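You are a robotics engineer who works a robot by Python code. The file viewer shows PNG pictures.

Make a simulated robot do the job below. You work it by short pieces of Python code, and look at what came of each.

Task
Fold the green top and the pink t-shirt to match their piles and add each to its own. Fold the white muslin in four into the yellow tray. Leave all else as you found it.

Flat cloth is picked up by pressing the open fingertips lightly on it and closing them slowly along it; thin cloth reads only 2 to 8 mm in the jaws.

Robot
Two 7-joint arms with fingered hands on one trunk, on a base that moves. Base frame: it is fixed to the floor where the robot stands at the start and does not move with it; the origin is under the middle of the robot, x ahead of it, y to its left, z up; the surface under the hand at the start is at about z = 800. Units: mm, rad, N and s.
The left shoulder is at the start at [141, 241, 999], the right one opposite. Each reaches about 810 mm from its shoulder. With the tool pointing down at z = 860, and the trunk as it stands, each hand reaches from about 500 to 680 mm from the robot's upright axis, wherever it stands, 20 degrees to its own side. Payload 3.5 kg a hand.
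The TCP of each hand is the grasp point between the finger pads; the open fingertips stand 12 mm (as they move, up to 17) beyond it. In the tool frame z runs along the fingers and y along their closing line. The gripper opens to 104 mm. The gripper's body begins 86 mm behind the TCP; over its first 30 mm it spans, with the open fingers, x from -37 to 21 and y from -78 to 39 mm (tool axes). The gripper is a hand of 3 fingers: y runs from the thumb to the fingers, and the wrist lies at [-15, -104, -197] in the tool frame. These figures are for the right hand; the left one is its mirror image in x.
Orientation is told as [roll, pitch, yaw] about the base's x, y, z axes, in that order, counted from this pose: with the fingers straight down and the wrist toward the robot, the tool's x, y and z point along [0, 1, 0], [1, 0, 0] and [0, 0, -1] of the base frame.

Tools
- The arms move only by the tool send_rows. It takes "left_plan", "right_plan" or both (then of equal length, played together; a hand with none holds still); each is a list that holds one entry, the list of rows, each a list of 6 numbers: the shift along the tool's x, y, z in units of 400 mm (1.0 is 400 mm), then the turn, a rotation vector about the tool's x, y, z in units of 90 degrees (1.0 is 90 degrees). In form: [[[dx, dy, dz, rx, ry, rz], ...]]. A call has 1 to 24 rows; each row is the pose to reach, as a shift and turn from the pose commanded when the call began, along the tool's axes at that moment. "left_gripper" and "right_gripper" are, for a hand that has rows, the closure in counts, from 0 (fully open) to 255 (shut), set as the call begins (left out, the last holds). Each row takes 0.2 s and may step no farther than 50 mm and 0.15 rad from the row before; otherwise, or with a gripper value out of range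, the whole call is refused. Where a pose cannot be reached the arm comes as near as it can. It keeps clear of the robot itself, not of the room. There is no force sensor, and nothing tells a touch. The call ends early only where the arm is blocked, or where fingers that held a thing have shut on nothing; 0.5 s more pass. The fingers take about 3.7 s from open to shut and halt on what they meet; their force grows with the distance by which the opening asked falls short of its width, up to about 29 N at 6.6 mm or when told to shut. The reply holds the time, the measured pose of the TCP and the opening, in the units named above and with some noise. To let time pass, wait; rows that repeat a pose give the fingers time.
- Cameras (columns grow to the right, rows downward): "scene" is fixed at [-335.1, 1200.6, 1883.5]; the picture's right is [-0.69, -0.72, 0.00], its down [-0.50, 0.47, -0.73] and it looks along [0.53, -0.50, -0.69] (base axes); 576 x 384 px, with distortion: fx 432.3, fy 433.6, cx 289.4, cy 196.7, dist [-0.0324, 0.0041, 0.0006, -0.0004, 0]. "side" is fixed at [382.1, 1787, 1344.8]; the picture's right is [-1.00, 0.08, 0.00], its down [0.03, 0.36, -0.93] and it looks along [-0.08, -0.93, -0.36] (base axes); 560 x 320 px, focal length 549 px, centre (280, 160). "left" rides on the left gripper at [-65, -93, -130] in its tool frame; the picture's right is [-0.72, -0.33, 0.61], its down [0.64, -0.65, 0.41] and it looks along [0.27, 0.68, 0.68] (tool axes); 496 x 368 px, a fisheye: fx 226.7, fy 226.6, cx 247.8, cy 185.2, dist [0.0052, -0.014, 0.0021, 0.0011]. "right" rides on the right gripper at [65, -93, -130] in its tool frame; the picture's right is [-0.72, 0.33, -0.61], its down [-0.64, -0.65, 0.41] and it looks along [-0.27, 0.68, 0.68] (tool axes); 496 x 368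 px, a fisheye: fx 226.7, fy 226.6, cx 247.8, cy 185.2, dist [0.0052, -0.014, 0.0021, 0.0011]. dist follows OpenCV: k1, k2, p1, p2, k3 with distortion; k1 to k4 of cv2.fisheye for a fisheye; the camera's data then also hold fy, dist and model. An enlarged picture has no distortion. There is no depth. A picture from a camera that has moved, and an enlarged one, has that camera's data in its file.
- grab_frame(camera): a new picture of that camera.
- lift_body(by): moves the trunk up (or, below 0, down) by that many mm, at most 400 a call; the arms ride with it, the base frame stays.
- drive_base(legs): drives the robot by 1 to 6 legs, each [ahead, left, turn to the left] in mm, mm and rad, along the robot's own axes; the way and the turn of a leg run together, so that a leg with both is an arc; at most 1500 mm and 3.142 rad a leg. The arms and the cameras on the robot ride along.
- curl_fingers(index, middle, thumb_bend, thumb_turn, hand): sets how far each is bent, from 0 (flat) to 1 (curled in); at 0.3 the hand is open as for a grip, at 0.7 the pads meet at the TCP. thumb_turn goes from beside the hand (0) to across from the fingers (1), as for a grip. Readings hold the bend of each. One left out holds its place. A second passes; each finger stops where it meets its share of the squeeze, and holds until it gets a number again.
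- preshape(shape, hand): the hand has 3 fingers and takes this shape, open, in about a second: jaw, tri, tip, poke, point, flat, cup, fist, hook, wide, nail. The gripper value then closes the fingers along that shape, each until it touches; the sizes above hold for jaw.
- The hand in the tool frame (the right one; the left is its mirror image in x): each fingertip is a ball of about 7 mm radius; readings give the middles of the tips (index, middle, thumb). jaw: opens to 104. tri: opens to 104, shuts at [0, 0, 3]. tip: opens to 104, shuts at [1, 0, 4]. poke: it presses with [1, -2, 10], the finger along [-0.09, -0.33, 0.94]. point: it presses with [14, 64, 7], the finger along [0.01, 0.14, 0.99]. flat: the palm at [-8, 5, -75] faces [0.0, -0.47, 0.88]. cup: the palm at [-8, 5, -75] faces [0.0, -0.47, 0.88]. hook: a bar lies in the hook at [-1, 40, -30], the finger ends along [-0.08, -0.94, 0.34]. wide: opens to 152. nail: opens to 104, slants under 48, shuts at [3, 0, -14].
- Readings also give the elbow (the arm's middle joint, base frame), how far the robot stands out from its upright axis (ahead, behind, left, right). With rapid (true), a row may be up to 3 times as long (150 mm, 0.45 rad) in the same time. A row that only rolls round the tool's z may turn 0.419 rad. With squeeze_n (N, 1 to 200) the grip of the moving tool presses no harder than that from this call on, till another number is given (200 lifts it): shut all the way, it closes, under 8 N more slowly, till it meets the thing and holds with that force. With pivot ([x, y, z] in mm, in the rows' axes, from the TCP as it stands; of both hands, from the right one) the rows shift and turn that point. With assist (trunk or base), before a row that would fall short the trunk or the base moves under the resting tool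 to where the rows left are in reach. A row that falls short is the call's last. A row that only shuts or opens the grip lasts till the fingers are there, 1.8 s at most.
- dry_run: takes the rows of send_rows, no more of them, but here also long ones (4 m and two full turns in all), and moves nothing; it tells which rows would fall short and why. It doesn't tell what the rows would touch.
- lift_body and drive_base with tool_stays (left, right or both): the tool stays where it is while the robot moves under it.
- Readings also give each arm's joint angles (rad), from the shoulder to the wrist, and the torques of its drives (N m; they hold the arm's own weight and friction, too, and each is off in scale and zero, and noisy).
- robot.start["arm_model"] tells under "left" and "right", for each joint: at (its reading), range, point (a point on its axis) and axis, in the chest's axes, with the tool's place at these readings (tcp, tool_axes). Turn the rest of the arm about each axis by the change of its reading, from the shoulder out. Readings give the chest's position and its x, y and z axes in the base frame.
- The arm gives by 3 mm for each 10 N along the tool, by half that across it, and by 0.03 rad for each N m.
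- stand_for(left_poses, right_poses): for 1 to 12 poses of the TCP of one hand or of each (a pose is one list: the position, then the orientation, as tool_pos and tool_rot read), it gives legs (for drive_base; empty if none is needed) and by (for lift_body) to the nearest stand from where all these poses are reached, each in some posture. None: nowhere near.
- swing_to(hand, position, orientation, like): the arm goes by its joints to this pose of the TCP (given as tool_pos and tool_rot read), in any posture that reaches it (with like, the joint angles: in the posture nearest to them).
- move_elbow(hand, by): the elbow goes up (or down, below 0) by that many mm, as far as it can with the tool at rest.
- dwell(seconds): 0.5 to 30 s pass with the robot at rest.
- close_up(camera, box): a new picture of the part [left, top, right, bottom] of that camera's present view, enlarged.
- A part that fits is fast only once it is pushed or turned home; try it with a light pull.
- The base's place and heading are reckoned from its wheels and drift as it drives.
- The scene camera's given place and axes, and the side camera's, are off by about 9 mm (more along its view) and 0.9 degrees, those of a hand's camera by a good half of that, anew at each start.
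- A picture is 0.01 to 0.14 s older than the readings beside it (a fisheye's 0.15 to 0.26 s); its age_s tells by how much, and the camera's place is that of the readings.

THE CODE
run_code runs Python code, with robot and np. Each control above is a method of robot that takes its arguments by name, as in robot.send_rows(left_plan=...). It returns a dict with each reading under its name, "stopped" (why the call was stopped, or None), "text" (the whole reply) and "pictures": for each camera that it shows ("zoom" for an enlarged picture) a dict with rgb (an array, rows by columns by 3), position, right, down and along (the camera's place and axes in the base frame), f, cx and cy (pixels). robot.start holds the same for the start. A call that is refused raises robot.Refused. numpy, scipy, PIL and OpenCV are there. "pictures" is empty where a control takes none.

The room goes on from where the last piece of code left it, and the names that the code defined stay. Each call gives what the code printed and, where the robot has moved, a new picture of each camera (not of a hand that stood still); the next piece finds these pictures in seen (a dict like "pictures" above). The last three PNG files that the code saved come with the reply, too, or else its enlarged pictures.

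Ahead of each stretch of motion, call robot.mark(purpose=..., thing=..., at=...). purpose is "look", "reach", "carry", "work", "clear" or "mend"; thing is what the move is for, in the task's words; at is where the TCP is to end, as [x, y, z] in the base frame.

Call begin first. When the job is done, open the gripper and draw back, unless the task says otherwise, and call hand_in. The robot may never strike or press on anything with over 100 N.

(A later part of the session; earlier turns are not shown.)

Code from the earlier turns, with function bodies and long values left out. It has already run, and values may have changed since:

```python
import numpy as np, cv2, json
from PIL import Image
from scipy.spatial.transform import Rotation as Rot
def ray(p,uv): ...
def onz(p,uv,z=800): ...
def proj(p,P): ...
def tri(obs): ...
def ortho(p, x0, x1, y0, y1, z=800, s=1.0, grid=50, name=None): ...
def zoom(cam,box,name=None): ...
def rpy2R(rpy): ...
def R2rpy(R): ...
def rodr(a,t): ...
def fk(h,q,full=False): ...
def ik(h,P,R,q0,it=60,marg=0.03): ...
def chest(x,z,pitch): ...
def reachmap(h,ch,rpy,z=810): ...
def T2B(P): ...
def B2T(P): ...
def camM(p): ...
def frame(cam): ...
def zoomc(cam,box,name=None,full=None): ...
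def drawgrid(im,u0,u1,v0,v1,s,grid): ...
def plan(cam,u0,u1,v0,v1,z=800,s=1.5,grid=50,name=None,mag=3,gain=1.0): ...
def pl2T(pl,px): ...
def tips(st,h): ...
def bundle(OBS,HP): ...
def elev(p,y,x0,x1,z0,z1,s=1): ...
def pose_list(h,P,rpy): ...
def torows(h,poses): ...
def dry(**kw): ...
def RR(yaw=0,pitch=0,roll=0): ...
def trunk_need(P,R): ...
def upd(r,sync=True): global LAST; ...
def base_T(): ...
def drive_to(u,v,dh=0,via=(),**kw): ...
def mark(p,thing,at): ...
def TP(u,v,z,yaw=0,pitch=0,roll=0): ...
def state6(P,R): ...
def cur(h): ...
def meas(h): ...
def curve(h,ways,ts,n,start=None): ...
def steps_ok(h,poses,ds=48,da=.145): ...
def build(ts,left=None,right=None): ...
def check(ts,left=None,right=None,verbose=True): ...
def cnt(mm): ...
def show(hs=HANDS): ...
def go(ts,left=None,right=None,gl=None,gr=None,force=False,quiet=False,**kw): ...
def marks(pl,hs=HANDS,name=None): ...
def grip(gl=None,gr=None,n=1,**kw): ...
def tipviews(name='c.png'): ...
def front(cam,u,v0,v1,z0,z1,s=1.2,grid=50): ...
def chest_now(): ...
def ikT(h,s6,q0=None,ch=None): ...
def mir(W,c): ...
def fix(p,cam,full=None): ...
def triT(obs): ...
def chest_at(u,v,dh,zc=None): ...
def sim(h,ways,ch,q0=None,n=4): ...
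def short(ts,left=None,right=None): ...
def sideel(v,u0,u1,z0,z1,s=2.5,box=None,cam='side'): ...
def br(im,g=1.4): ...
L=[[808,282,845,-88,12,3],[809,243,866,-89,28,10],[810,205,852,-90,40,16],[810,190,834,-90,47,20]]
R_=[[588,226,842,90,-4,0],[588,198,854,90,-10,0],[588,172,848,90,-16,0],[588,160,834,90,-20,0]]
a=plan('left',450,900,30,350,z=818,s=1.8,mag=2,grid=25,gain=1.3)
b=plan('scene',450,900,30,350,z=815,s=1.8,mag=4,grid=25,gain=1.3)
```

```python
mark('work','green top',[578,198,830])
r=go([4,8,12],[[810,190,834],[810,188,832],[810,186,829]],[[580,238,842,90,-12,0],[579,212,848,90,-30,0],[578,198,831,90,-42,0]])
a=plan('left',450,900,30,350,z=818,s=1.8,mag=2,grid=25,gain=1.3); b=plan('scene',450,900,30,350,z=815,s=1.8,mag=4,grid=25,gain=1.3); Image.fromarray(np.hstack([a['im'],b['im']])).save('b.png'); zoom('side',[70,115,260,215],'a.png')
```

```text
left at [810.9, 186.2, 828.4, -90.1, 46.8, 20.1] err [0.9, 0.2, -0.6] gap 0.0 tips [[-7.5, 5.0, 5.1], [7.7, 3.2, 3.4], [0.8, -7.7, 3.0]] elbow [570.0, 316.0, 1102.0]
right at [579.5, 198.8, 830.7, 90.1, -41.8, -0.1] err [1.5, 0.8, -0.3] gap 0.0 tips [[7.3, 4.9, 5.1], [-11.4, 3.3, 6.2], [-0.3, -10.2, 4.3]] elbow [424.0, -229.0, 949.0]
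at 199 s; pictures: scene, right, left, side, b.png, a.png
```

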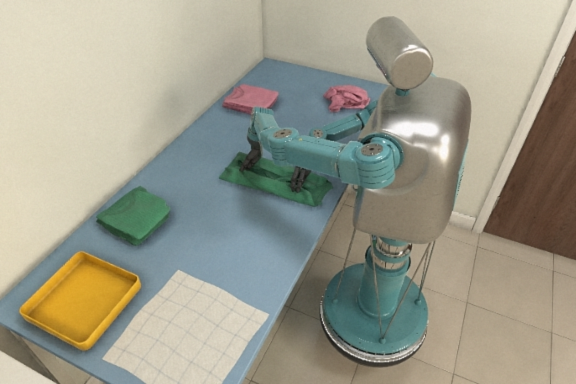

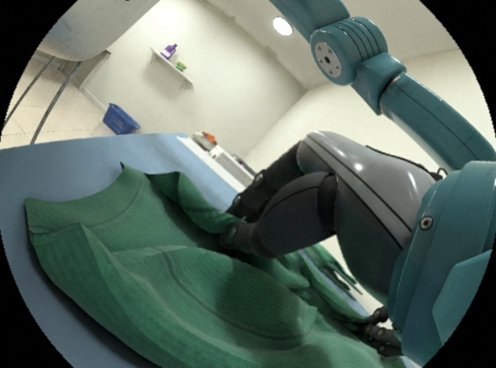

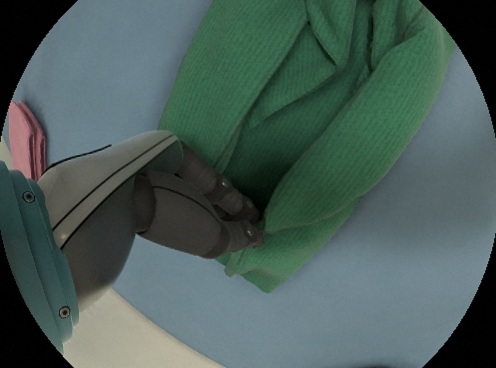

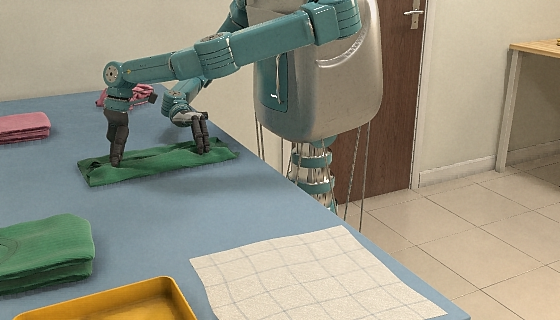

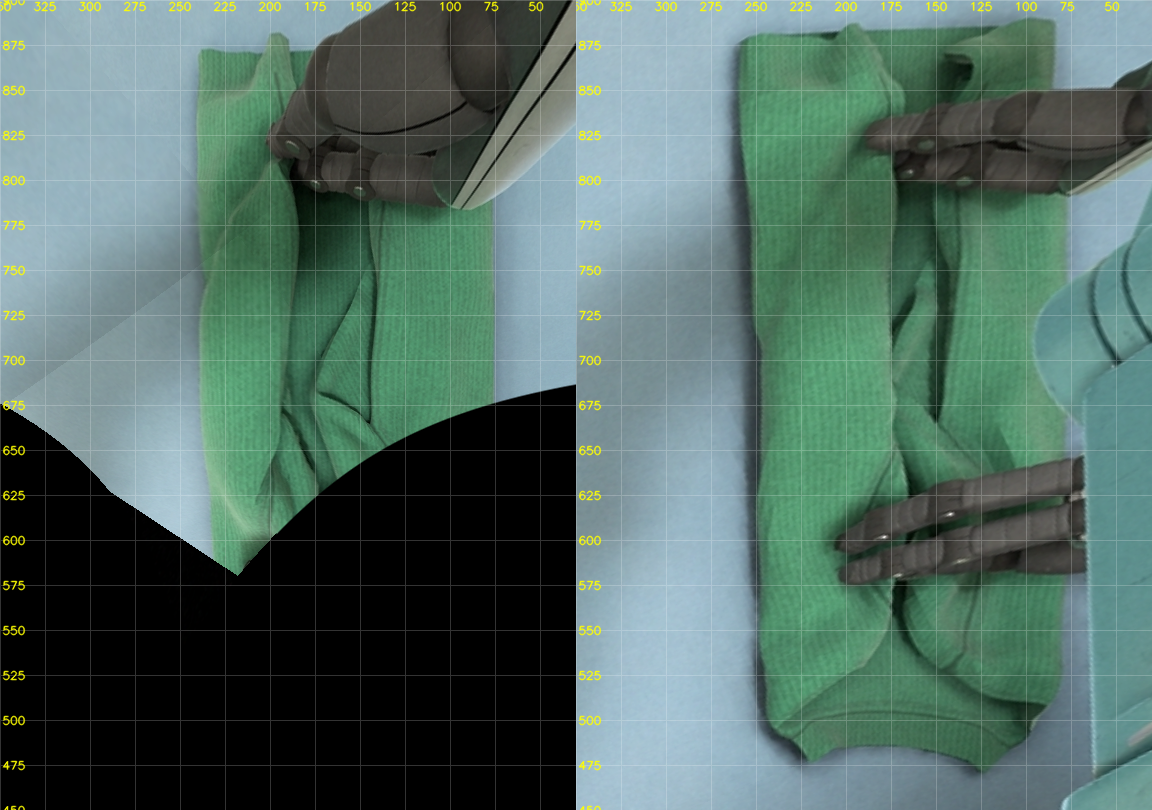

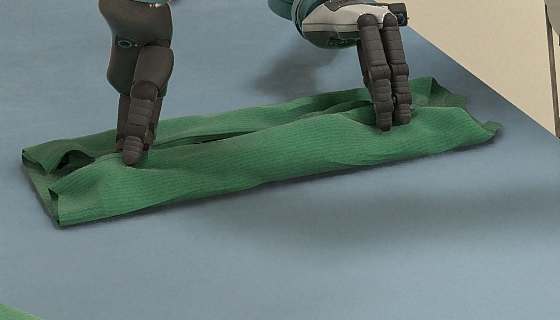

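```python
mark('clear','green top',[600,158,900])
L=[[810,187,832],[806,192,878,-88,34,15],[700,270,915,-55,10,4],[590,262,900,-35,0,0]]
R_=[[578,198,833],[578,180,882,90,-28,0],[585,90,910,60,-8,0],[590,56,900,35,0,0]]
print(short([4,9,16,22],L,R_))
r=go([4,9,16,22],L,R_,gl=34,gr=34)
a=plan('left',450,900,30,290,z=815,s=1.8,mag=2,grid=25,gain=1.3); b=plan('right',450,900,30,290,z=815,s=1.8,mag=2,grid=25,gain=1.3); Image.fromarray(np.hstack([a['im'],b['im']])).save('b.png')
Image.fromarray(sideel(146,150,620,600,1100,s=1.6)).save('a.png'); zoom('side',[70,115,260,215],'c.png')
```

```text
OK
left at [590.7, 262.8, 900.2, -35.0, 0.1, 0.1] err [0.7, 0.8, 0.2] gap 35.6 tips [[-6.5, 24.0, 3.6], [10.5, 24.0, 4.6], [0.0, -24.8, 3.2]] elbow [457.0, 607.0, 1066.0]
right at [591.2, 56.9, 900.0, 34.7, 0.1, 0.1] err [1.2, 0.9, 0.0] gap 33.6 tips [[6.1, 24.2, 4.5], [-11.6, 24.3, 4.1], [-0.1, -24.9, 2.6]] elbow [469.0, -284.0, 1033.0]
at 204 s; pictures: scene, right, left, side, b.png, a.png, c.png
```

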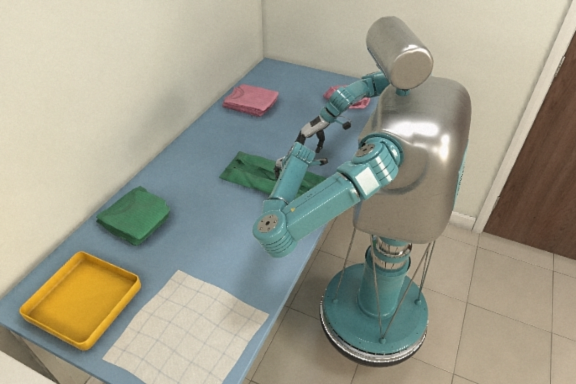

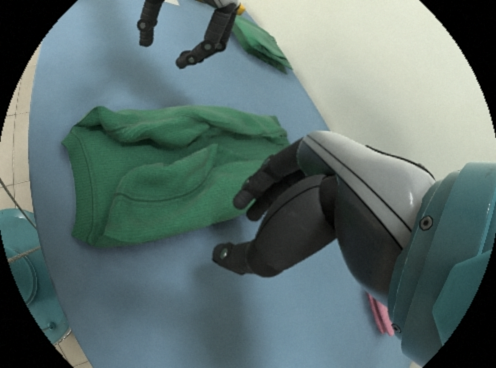

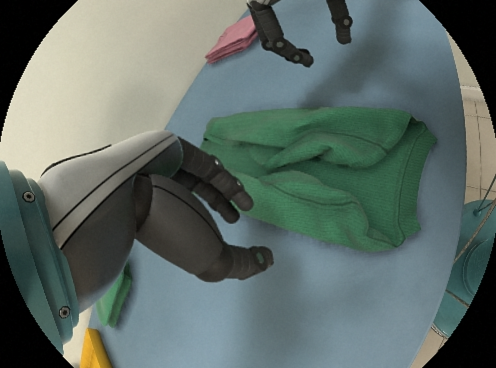

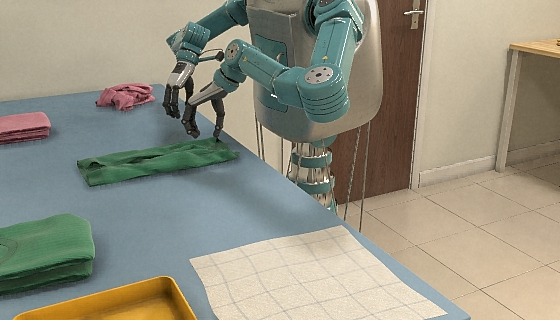

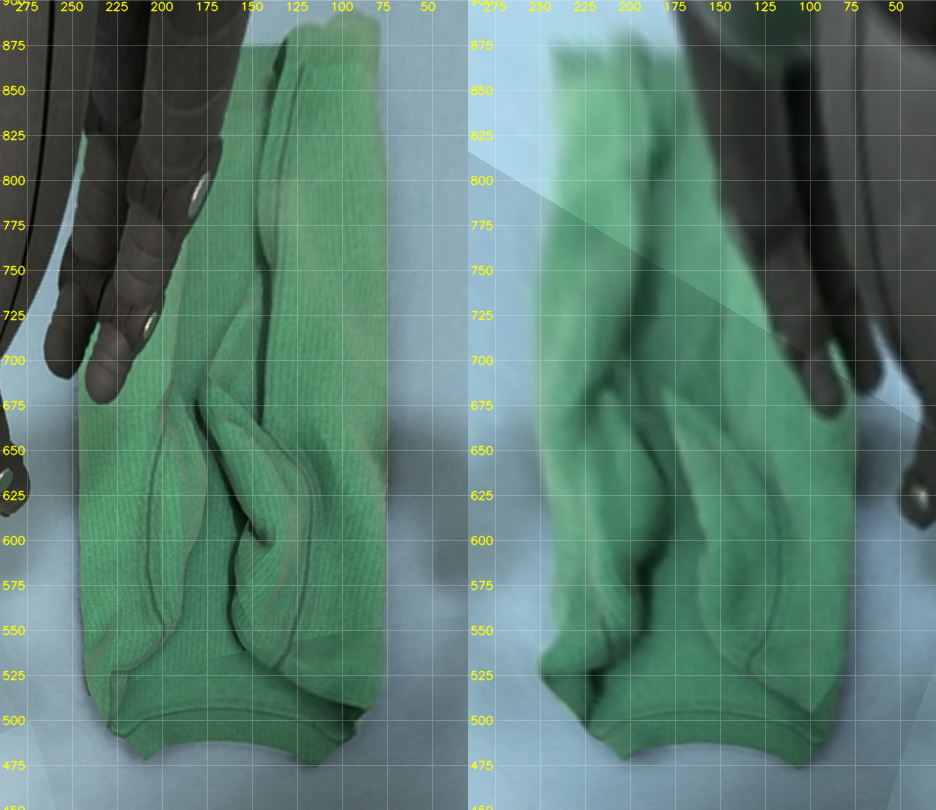

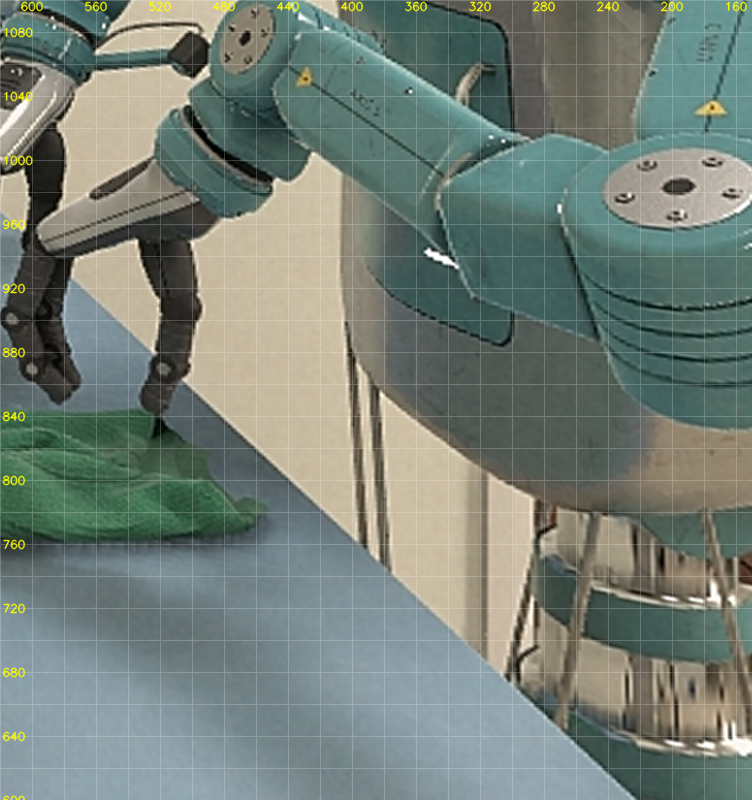

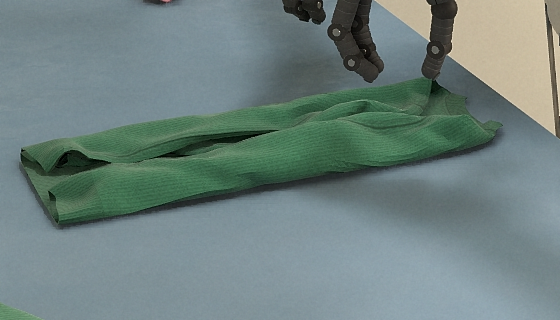

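```python
def rv(th,yaw,roll=0):
    R=Rot.from_euler('y',th,degrees=True).as_matrix()@RR(yaw,0,roll); e=np.degrees(R2rpy(R)); return [e[2],e[1],e[0]]
mark('reach','green top',[508,160,813])
r=drive_to(148,155,0)
L=[[512,226,845]+rv(-6,-28),[508,222,813]+rv(-6,-28)]; R_=[[513,96,845]+rv(-6,28),[510,99,813]+rv(-6,28)]
A=[(510,870,0),(535,935,8),(595,975,14)]
print(short([6,10,15,20,25],L+[[u,222,z]+rv(t,-28) for u,z,t in A],R_+[[u+2,99,z]+rv(t,28) for u,z,t in A]))
r=go([6],L[:1],R_[:1],gl=40,gr=40)
a=plan('left',440,620,50,270,z=812,s=3,mag=2,grid=20,gain=1.3); b=plan('right',440,620,50,270,z=812,s=3,mag=2,grid=20,gain=1.3); Image.fromarray(np.hstack([marks(a),marks(b)])).save('b.png')
```

```text
base [ 1.483e+02  1.556e+02 -1.000e-01] stopped None
OK
left at [511.8, 226.0, 845.2, -27.9, -5.2, 2.7] err [-0.2, -0.0, 0.2] gap 40.0 tips [[-5.8, 27.3, 3.9], [11.3, 27.0, 4.2], [-0.2, -27.4, 3.0]] elbow [391.0, 566.0, 1000.0]
right at [512.9, 96.3, 844.8, 28.3, -5.1, -2.8] err [-0.1, 0.3, -0.2] gap 39.1 tips [[5.4, 26.8, 4.8], [-10.7, 27.2, 4.3], [-0.1, -28.8, 2.7]] elbow [383.0, -241.0, 982.0]
at 207 s; pictures: scene, right, left, side, b.png
```

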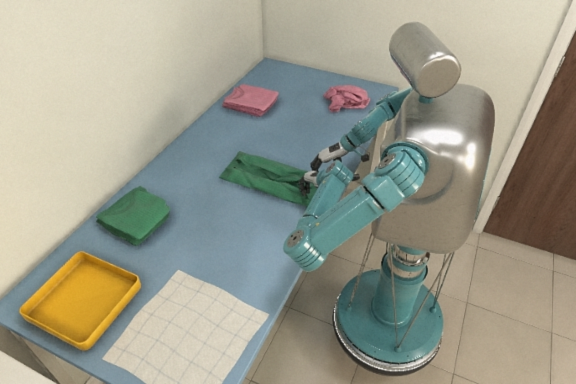

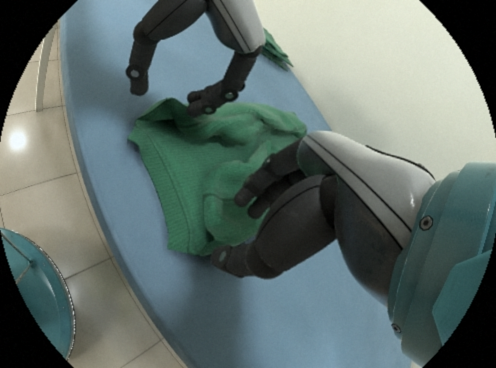

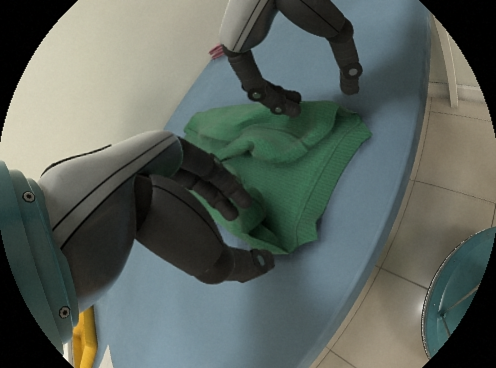

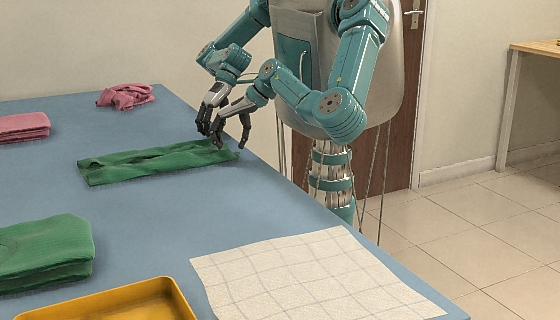

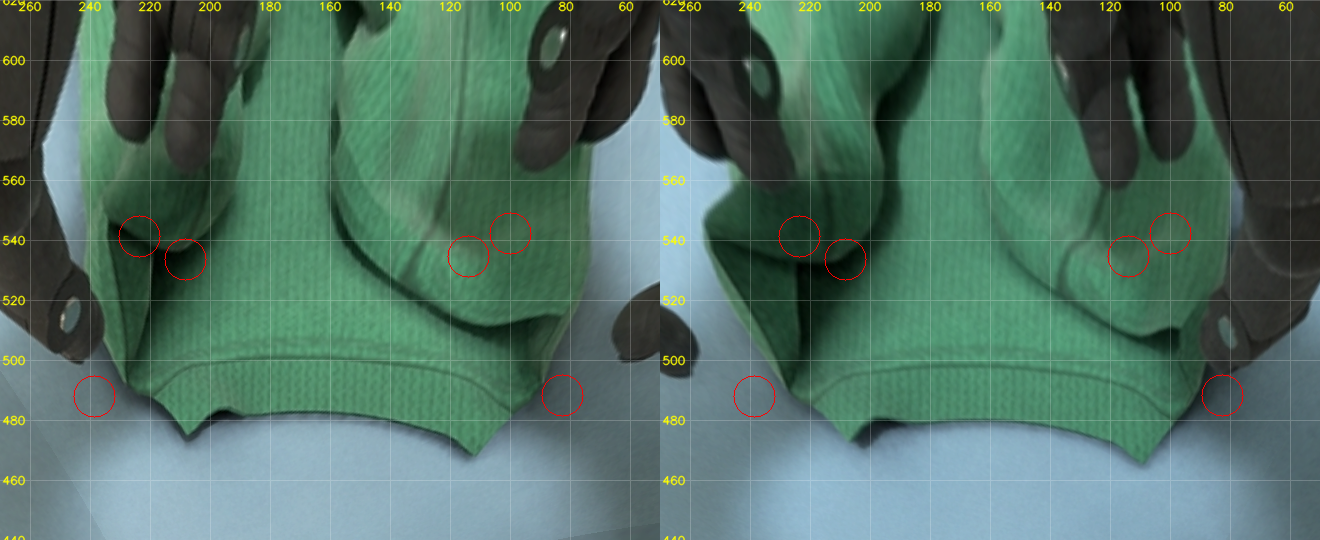

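```python
r=go([5],[[508,222,813.5]],[[507,99,813.5]],quiet=True)
r=go([7,8],[[514,221,813.5],[514,221,813.5]],[[513,100,813.5],[513,100,813.5]],gl=0,gr=0)
mark('work','green top',[852,160,862])
A=[(514,870,0),(535,935,8),(595,975,14)]
r=go([5,10,15],[[u,221,z]+rv(t,-28) for u,z,t in A],[[u,100,z]+rv(t,28) for u,z,t in A])
Image.fromarray(sideel(160,440,940,760,1060,s=2)).save('a.png')
plan('scene',560,940,30,290,z=812,s=1.8,mag=4,grid=25,gain=1.3,name='b.png')
```

```text
left at [513.2, 220.3, 814.6, -28.0, -5.3, 2.7] err [-0.8, -0.7, 1.1] gap 0.0 tips [[-5.4, -4.0, 2.7], [10.9, 10.7, 3.5], [3.4, -1.5, 1.0]] elbow [384.0, 562.0, 991.0]
right at [512.4, 101.0, 815.2, 28.4, -5.2, -2.7] err [-0.6, 1.0, 1.7] gap 0.0 tips [[6.8, 2.8, 4.1], [-13.3, 4.0, 4.8], [-0.7, -7.6, 3.8]] elbow [374.0, -238.0, 973.0]
left at [594.9, 220.9, 975.3, -28.8, 12.2, -6.9] err [-0.1, -0.1, 0.3] gap 0.0 tips [[-5.4, -4.0, 2.7], [10.9, 10.7, 3.5], [3.4, -1.5, 1.0]] elbow [473.0, 528.0, 1080.0]
right at [594.7, 100.1, 975.0, 28.8, 12.3, 6.8] err [-0.3, 0.1, 0.0] gap 0.0 tips [[7.0, 1.8, 3.0], [-12.7, 4.2, 2.6], [-0.8, -4.1, 3.3]] elbow [473.0, -195.0, 1057.0]
at 217 s; pictures: scene, right, left, side, a.png, b.png
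```

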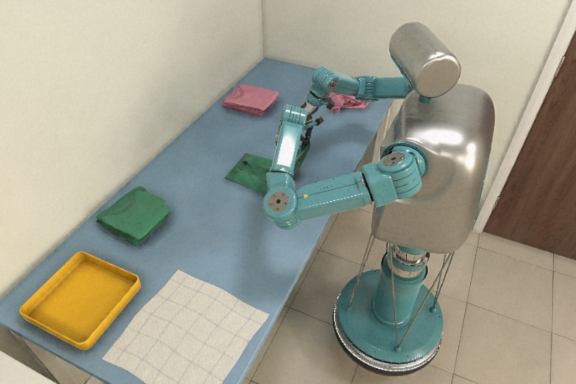

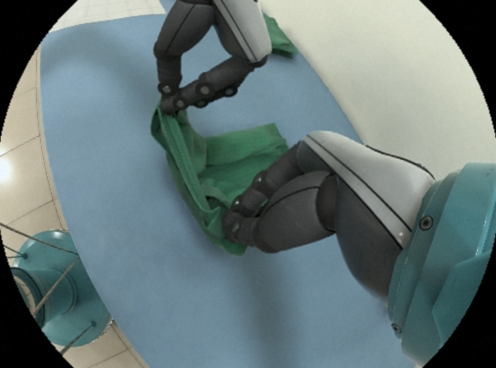

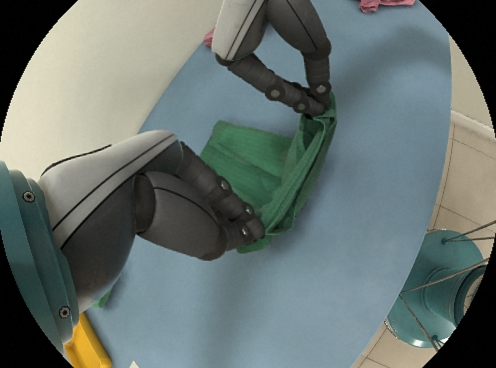

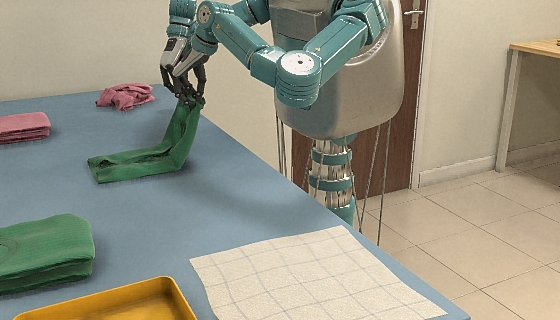

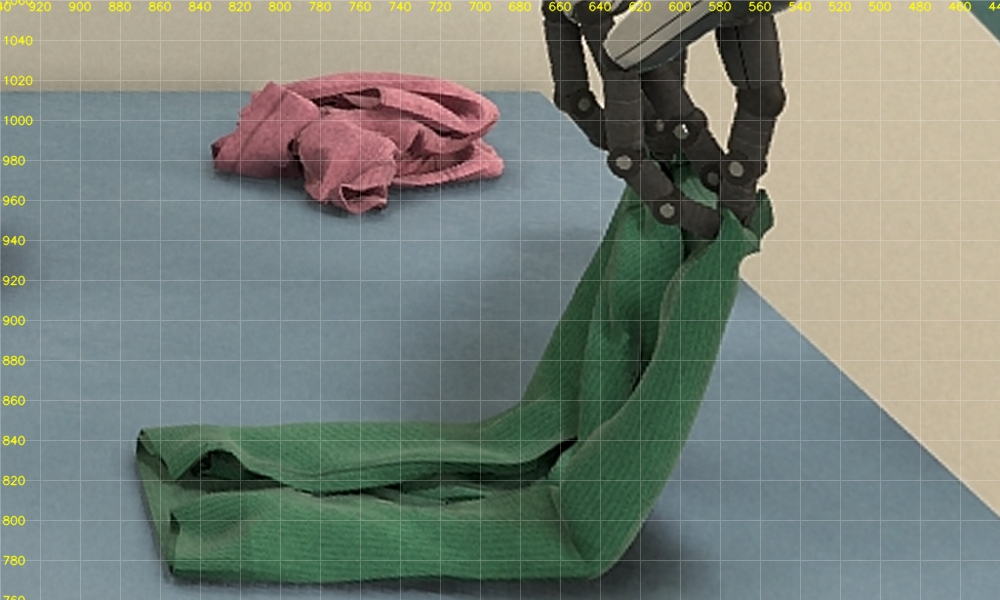

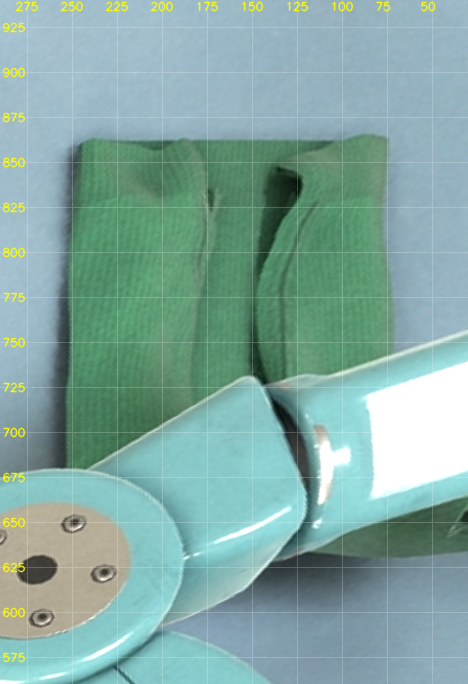

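```python
r=drive_to(265,155,0)
A=[(775,945,26),(820,893,36),(836,862,42)]
L=[[u,221,z]+rv(t,-28) for u,z,t in A]; R_=[[u,100,z]+rv(t,28) for u,z,t in A]
if check([6,11,15],L,R_): r=go([6,11,15],L,R_)
Image.fromarray(sideel(160,560,940,740,960,s=2.6)).save('a.png')
a=plan('left',600,920,40,280,z=845,s=2.2,mag=2,grid=20,gain=1.3); b=plan('scene',600,920,40,280,z=830,s=2.2,mag=4,grid=20,gain=1.3); Image.fromarray(np.hstack([a['im'],b['im']])).save('b.png')
```

```text
base [ 2.673e+02  1.481e+02 -2.000e-01] stopped None
rows 15 ['left hand would fall short: row 15 (row 15: the arm is stretched; short by 5.0 mm and 0.017 rad; the last pose is in reach with the trunk moved by -150.0 mm; with assist the robot looks for a place from which the rows are in reach)', 'right hand would fall short: row 14, 15 (row 14: the arm is stretched; short by 5.0 mm and 0.017 rad; the last pose is in reach with the trunk moved by -150.0 mm; with assist the robot looks for a place from which the rows are in reach)']
at 221 s; pictures: scene, right, left, side, a.png, b.png
```

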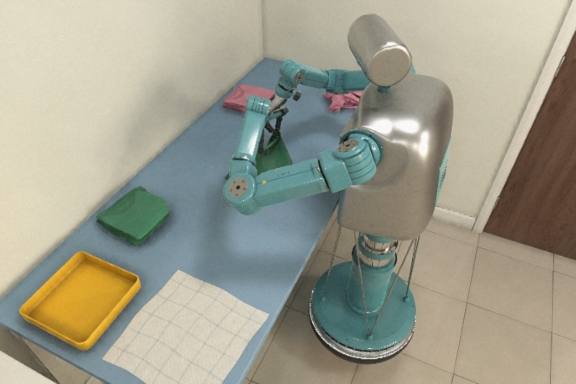

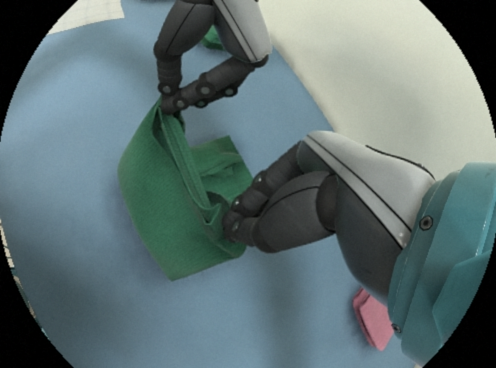

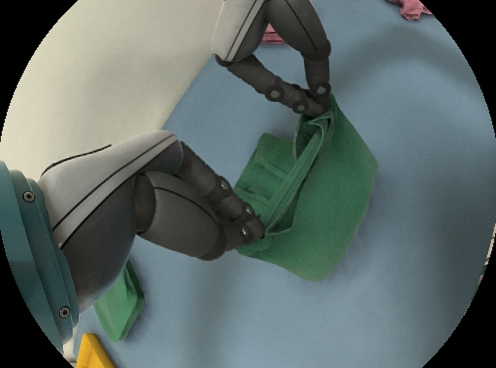

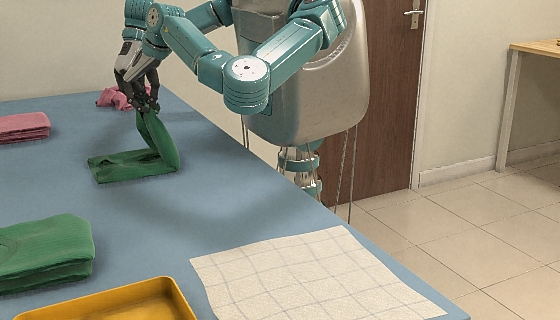

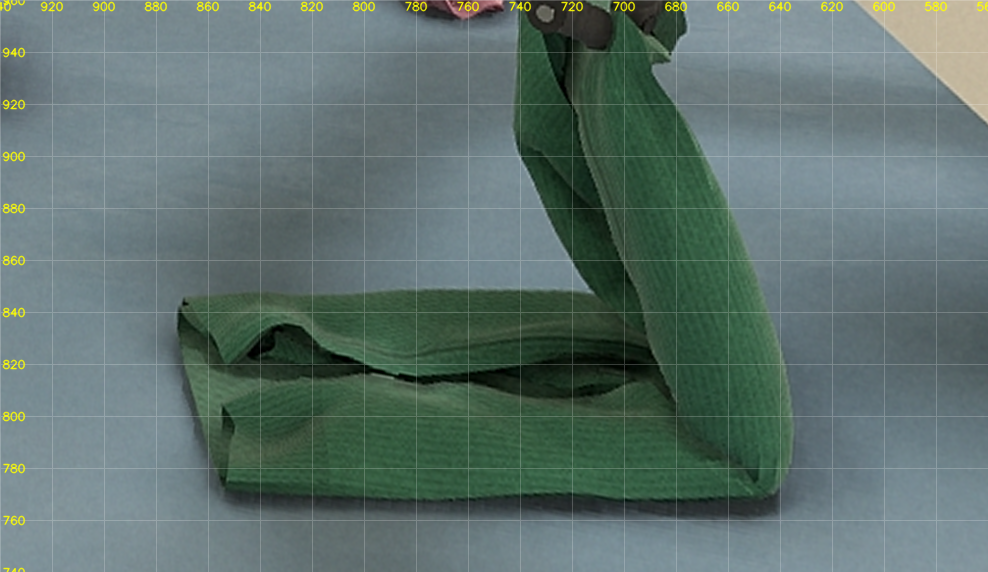

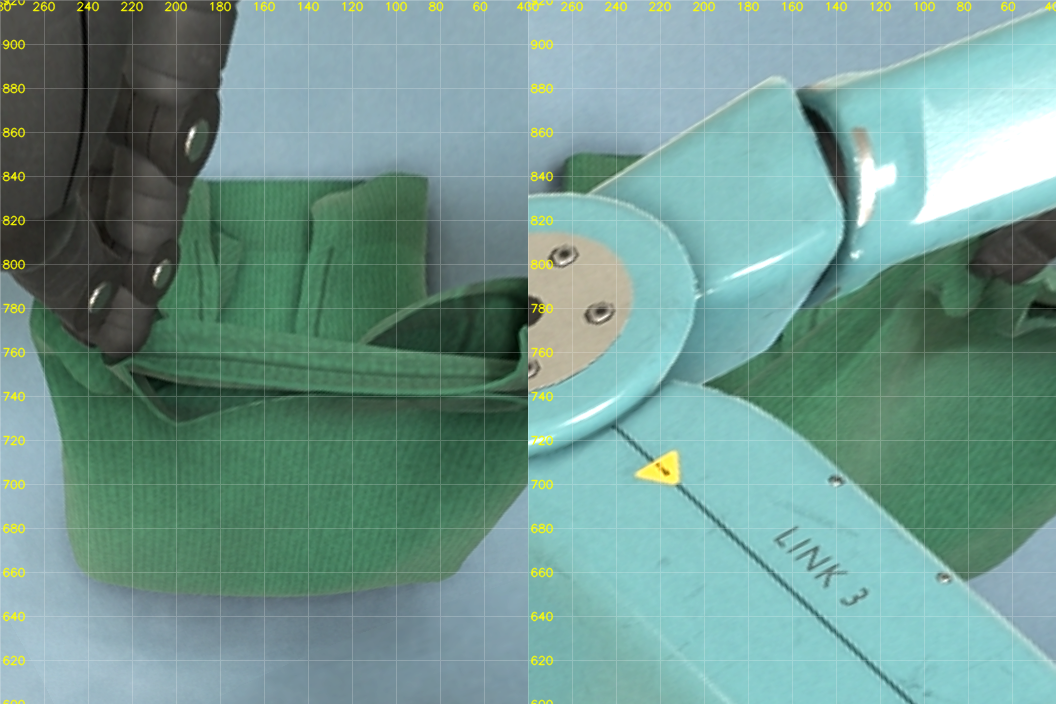

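```python
A=[(775,945,25),(820,893,34),(835,862,38)]
L=[[u,222,z]+rv(t,-28) for u,z,t in A]; R_=[[u,99,z]+rv(t,28) for u,z,t in A]
if check([6,11,15],L,R_): r=go([6,11,15],L,R_)
Image.fromarray(sideel(160,560,940,740,960,s=2.6)).save('a.png')
a=plan('left',600,920,40,280,z=840,s=2.2,mag=2,grid=20,gain=1.3); b=plan('right',600,920,40,280,z=840,s=2.2,mag=2,grid=20,gain=1.3); Image.fromarray(np.hstack([a['im'],b['im']])).save('b.png')
```

```text
rows 15 OK
left at [834.4, 222.3, 862.2, -33.9, 32.6, -20.0] err [-0.6, 0.3, 0.2] gap 0.0 tips [[-5.4, -4.0, 2.7], [10.9, 10.7, 3.5], [3.4, -1.5, 1.0]] elbow [628.0, 385.0, 1095.0]
right at [834.6, 99.1, 862.5, 33.9, 32.9, 20.1] err [-0.4, 0.1, 0.5] gap 0.0 tips [[6.3, 1.5, 2.2], [-13.0, 4.6, 4.3], [-0.1, -4.2, 2.8]] elbow [626.0, -57.0, 1098.0]
at 229 s; pictures: scene, right, left, side, a.png, b.png
```

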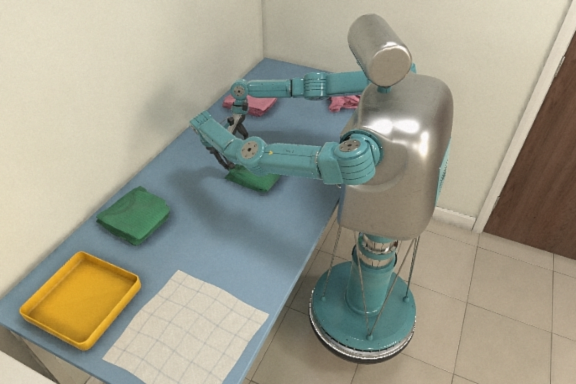

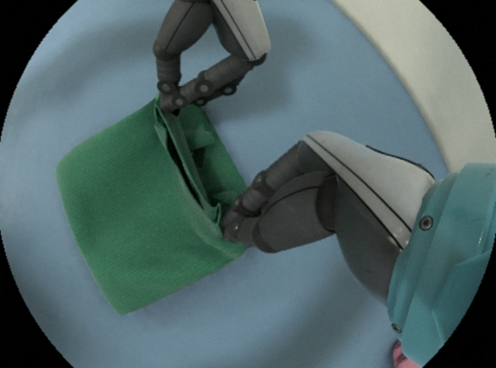

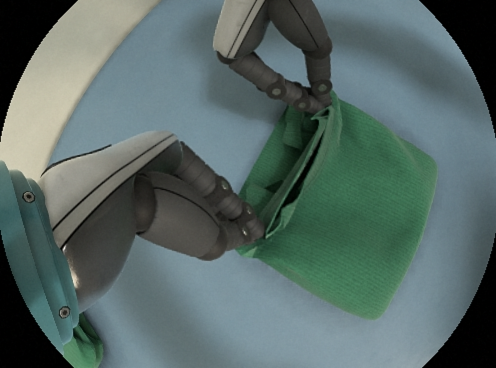

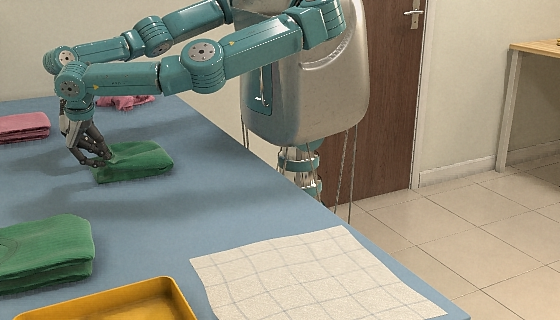

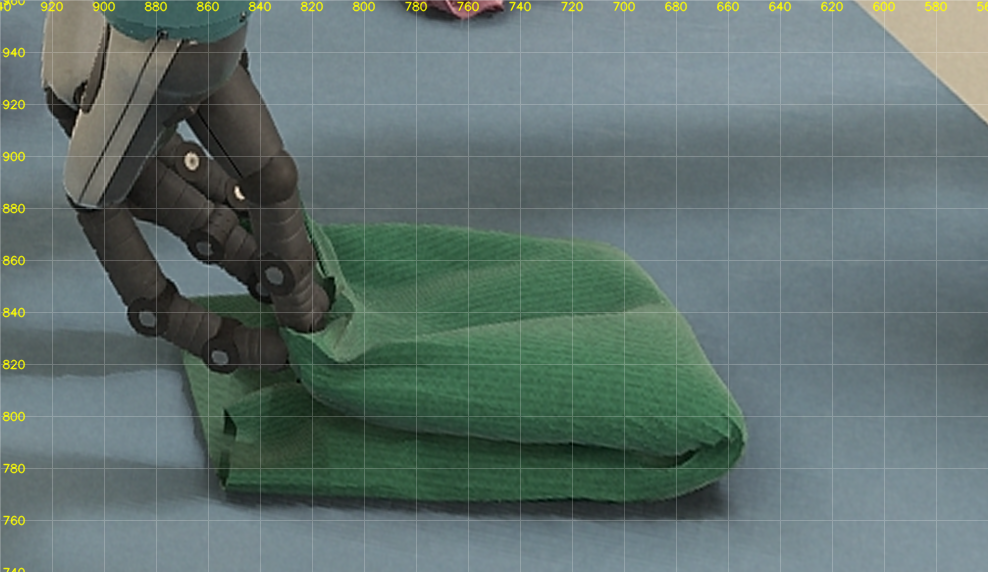

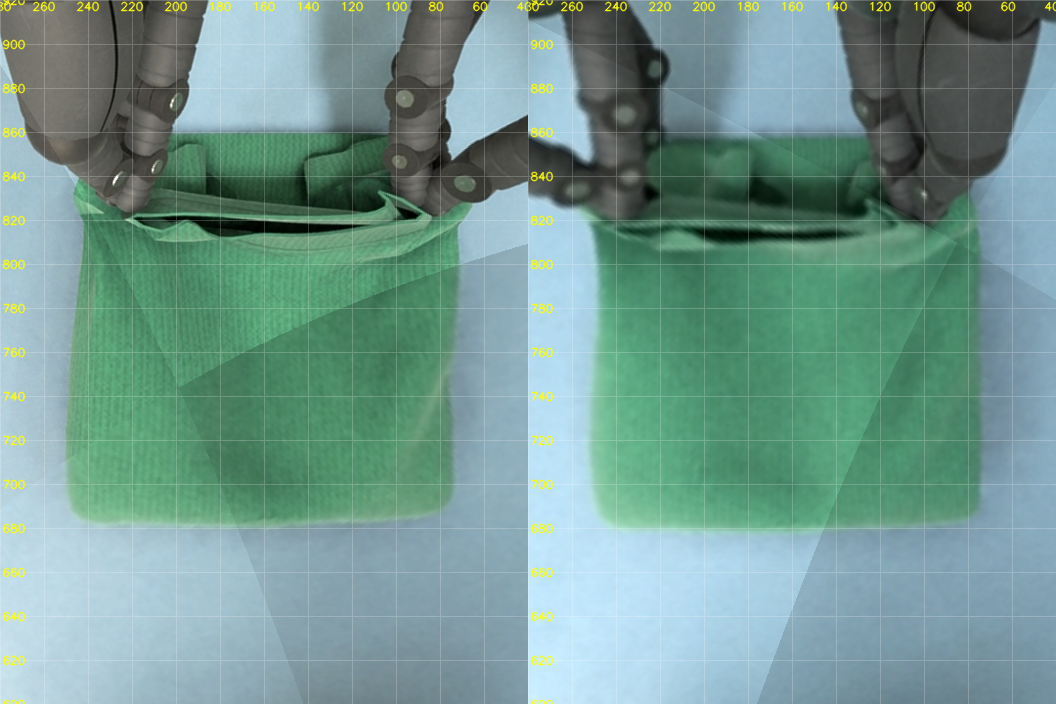

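```python
mark('clear','green top',[860,160,905])
L=[[843,221,859]+rv(34,-28),[880,214,853]+rv(18,-28),[892,235,885]+rv(0,-35),[815,300,905,-75,0,20]]
R_=[[843,100,859]+rv(34,28),[880,107,853]+rv(18,28),[892,86,885]+rv(0,35),[815,21,905,75,0,-20]]
ts=[4,9,13,22]
if check(ts,L,R_): r=go(ts,L,R_,gl=22,gr=22)
Image.fromarray(sideel(160,560,940,740,960,s=2.6)).save('a.png')
a=plan('left',620,920,40,280,z=835,s=2.2,mag=2,grid=20,gain=1.3); b=plan('right',620,920,40,280,z=835,s=2.2,mag=2,grid=20,gain=1.3); Image.fromarray(np.hstack([a['im'],b['im']])).save('b.png')
```

```text
rows 22 OK
left at [815.1, 300.5, 905.0, -74.8, 0.1, 20.0] err [0.1, 0.5, 0.0] gap 23.0 tips [[-6.3, 17.4, 3.6], [11.2, 18.5, 3.8], [0.3, -20.2, 3.4]] elbow [545.0, 589.0, 1078.0]
right at [814.5, 21.6, 905.4, 74.8, -0.0, -19.9] err [-0.5, 0.6, 0.4] gap 22.3 tips [[6.4, 19.0, 4.1], [-10.9, 18.4, 4.2], [0.4, -20.0, 3.0]] elbow [547.0, -268.0, 1061.0]
at 234 s; pictures: scene, right, left, side, a.png, b.png
```

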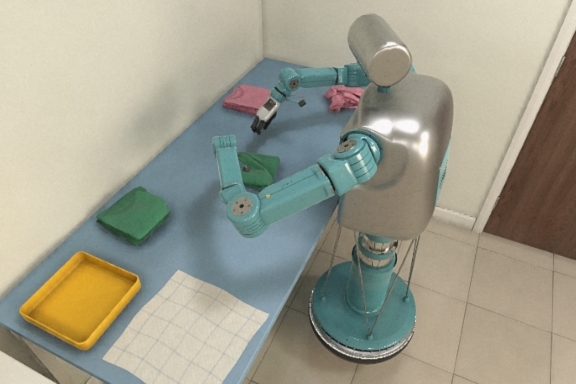

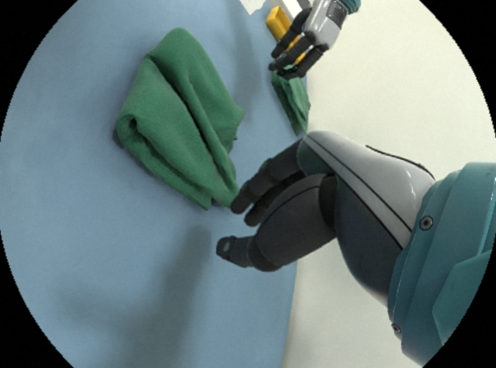

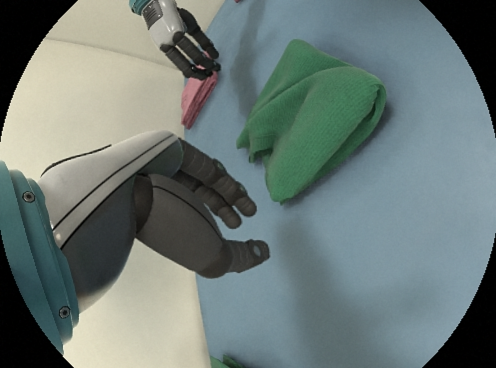

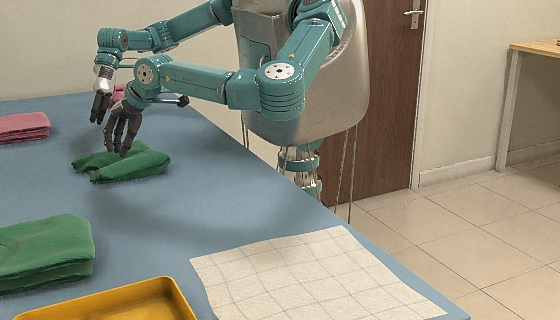

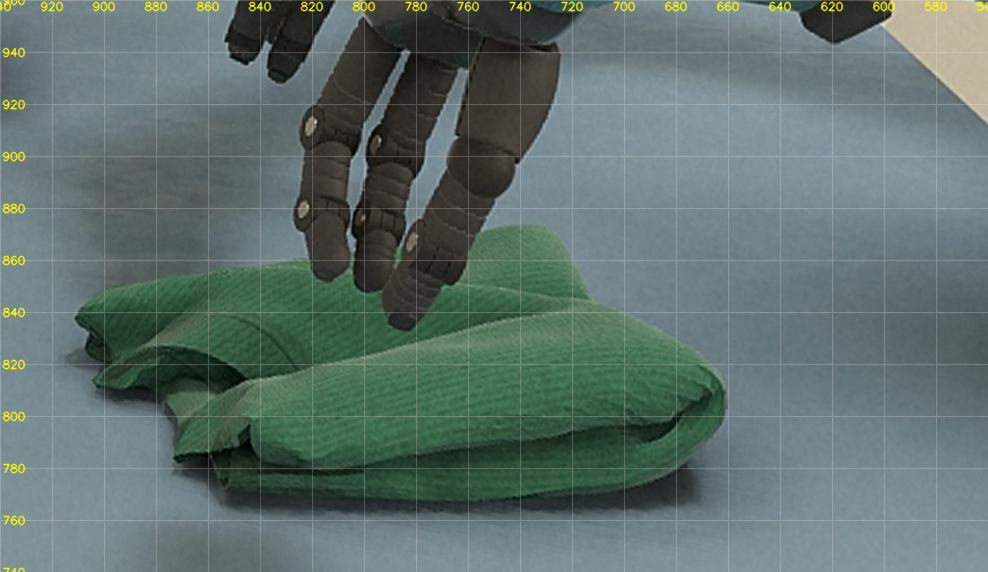

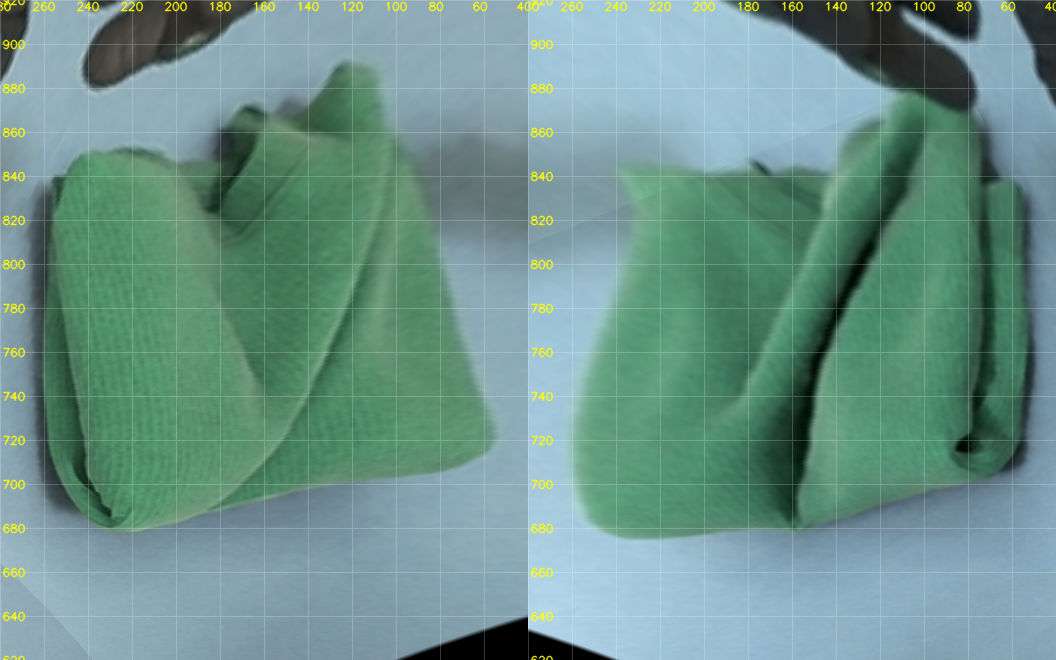

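```python
zl=zoomc('left',[225,30,405,210]); zr=zoomc('right',[95,20,295,220])
Image.fromarray(br(np.hstack([zl['rgb'],zr['rgb']]),1.3)).save('a.png')
zs=zoomc('side',[62,130,182,198],'b.png')
```

```text
at 234 s; pictures: a.png, b.png
```

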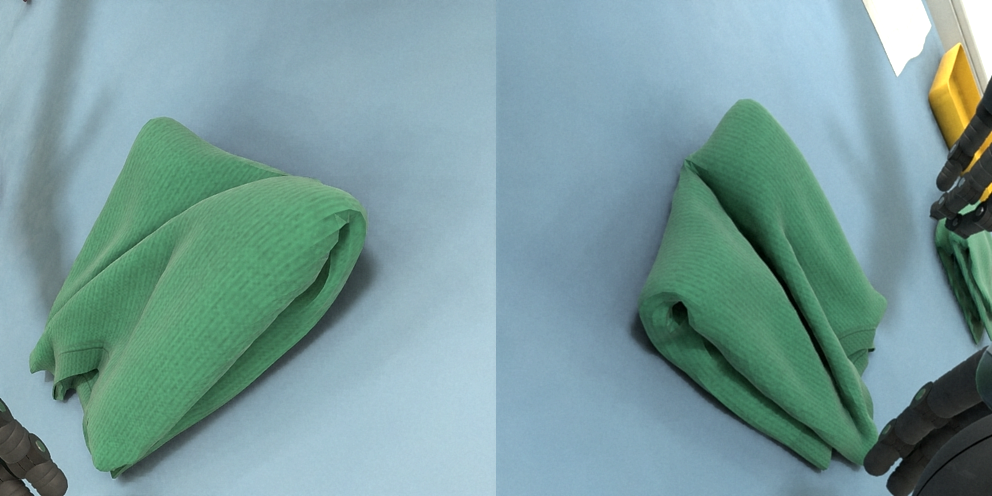

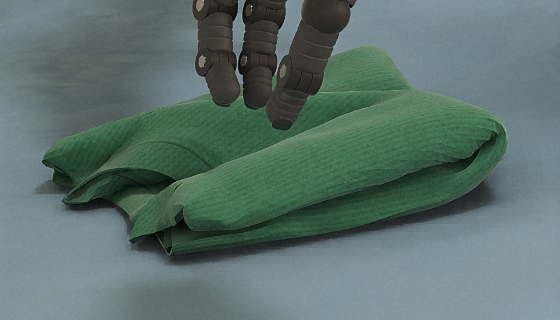

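```python
triT([(zl,(33,360)),(zr,(872-496,455)),(zs,(48,160))])
triT([(zl,(103,462)),(zs,(188,218))])
mark('mend','green top',[855,168,822])
L=[[836,235,865,-80,0,12]]; R_=[[872,100,862,80,0,-12]]
r=go([8],L,R_,gl=34,gr=34)
a=plan('left',780,920,60,280,z=825,s=3,mag=3,grid=20,gain=1.3); b=plan('right',780,920,60,280,z=825,s=3,mag=3,grid=20,gain=1.3); Image.fromarray(np.hstack([marks(a),marks(b)])).save('b.png')
zoom('side',[55,115,160,195],'a.png')
```

```text
[899.6 102.2 818.4] [[3.4, 3.8], [2.5, 4.0], [6.1, -5.3]]
[851.6 235.9 823.1] [[2.4, 0.3], [-2.2, -2.5]]
left at [836.3, 235.1, 865.7, -79.9, -0.1, 12.0] err [0.3, 0.1, 0.7] gap 34.3 tips [[-6.0, 24.7, 4.0], [11.1, 24.1, 4.1], [-0.1, -23.5, 2.5]] elbow [586.0, 522.0, 1064.0]
right at [871.7, 100.6, 862.5, 80.1, 0.0, -12.1] err [-0.3, 0.6, 0.5] gap 33.4 tips [[6.3, 23.8, 4.1], [-10.6, 23.8, 4.3], [0.7, -24.4, 2.9]] elbow [601.0, -163.0, 1054.0]
at 236 s; pictures: scene, right, left, side, b.png, a.png
```

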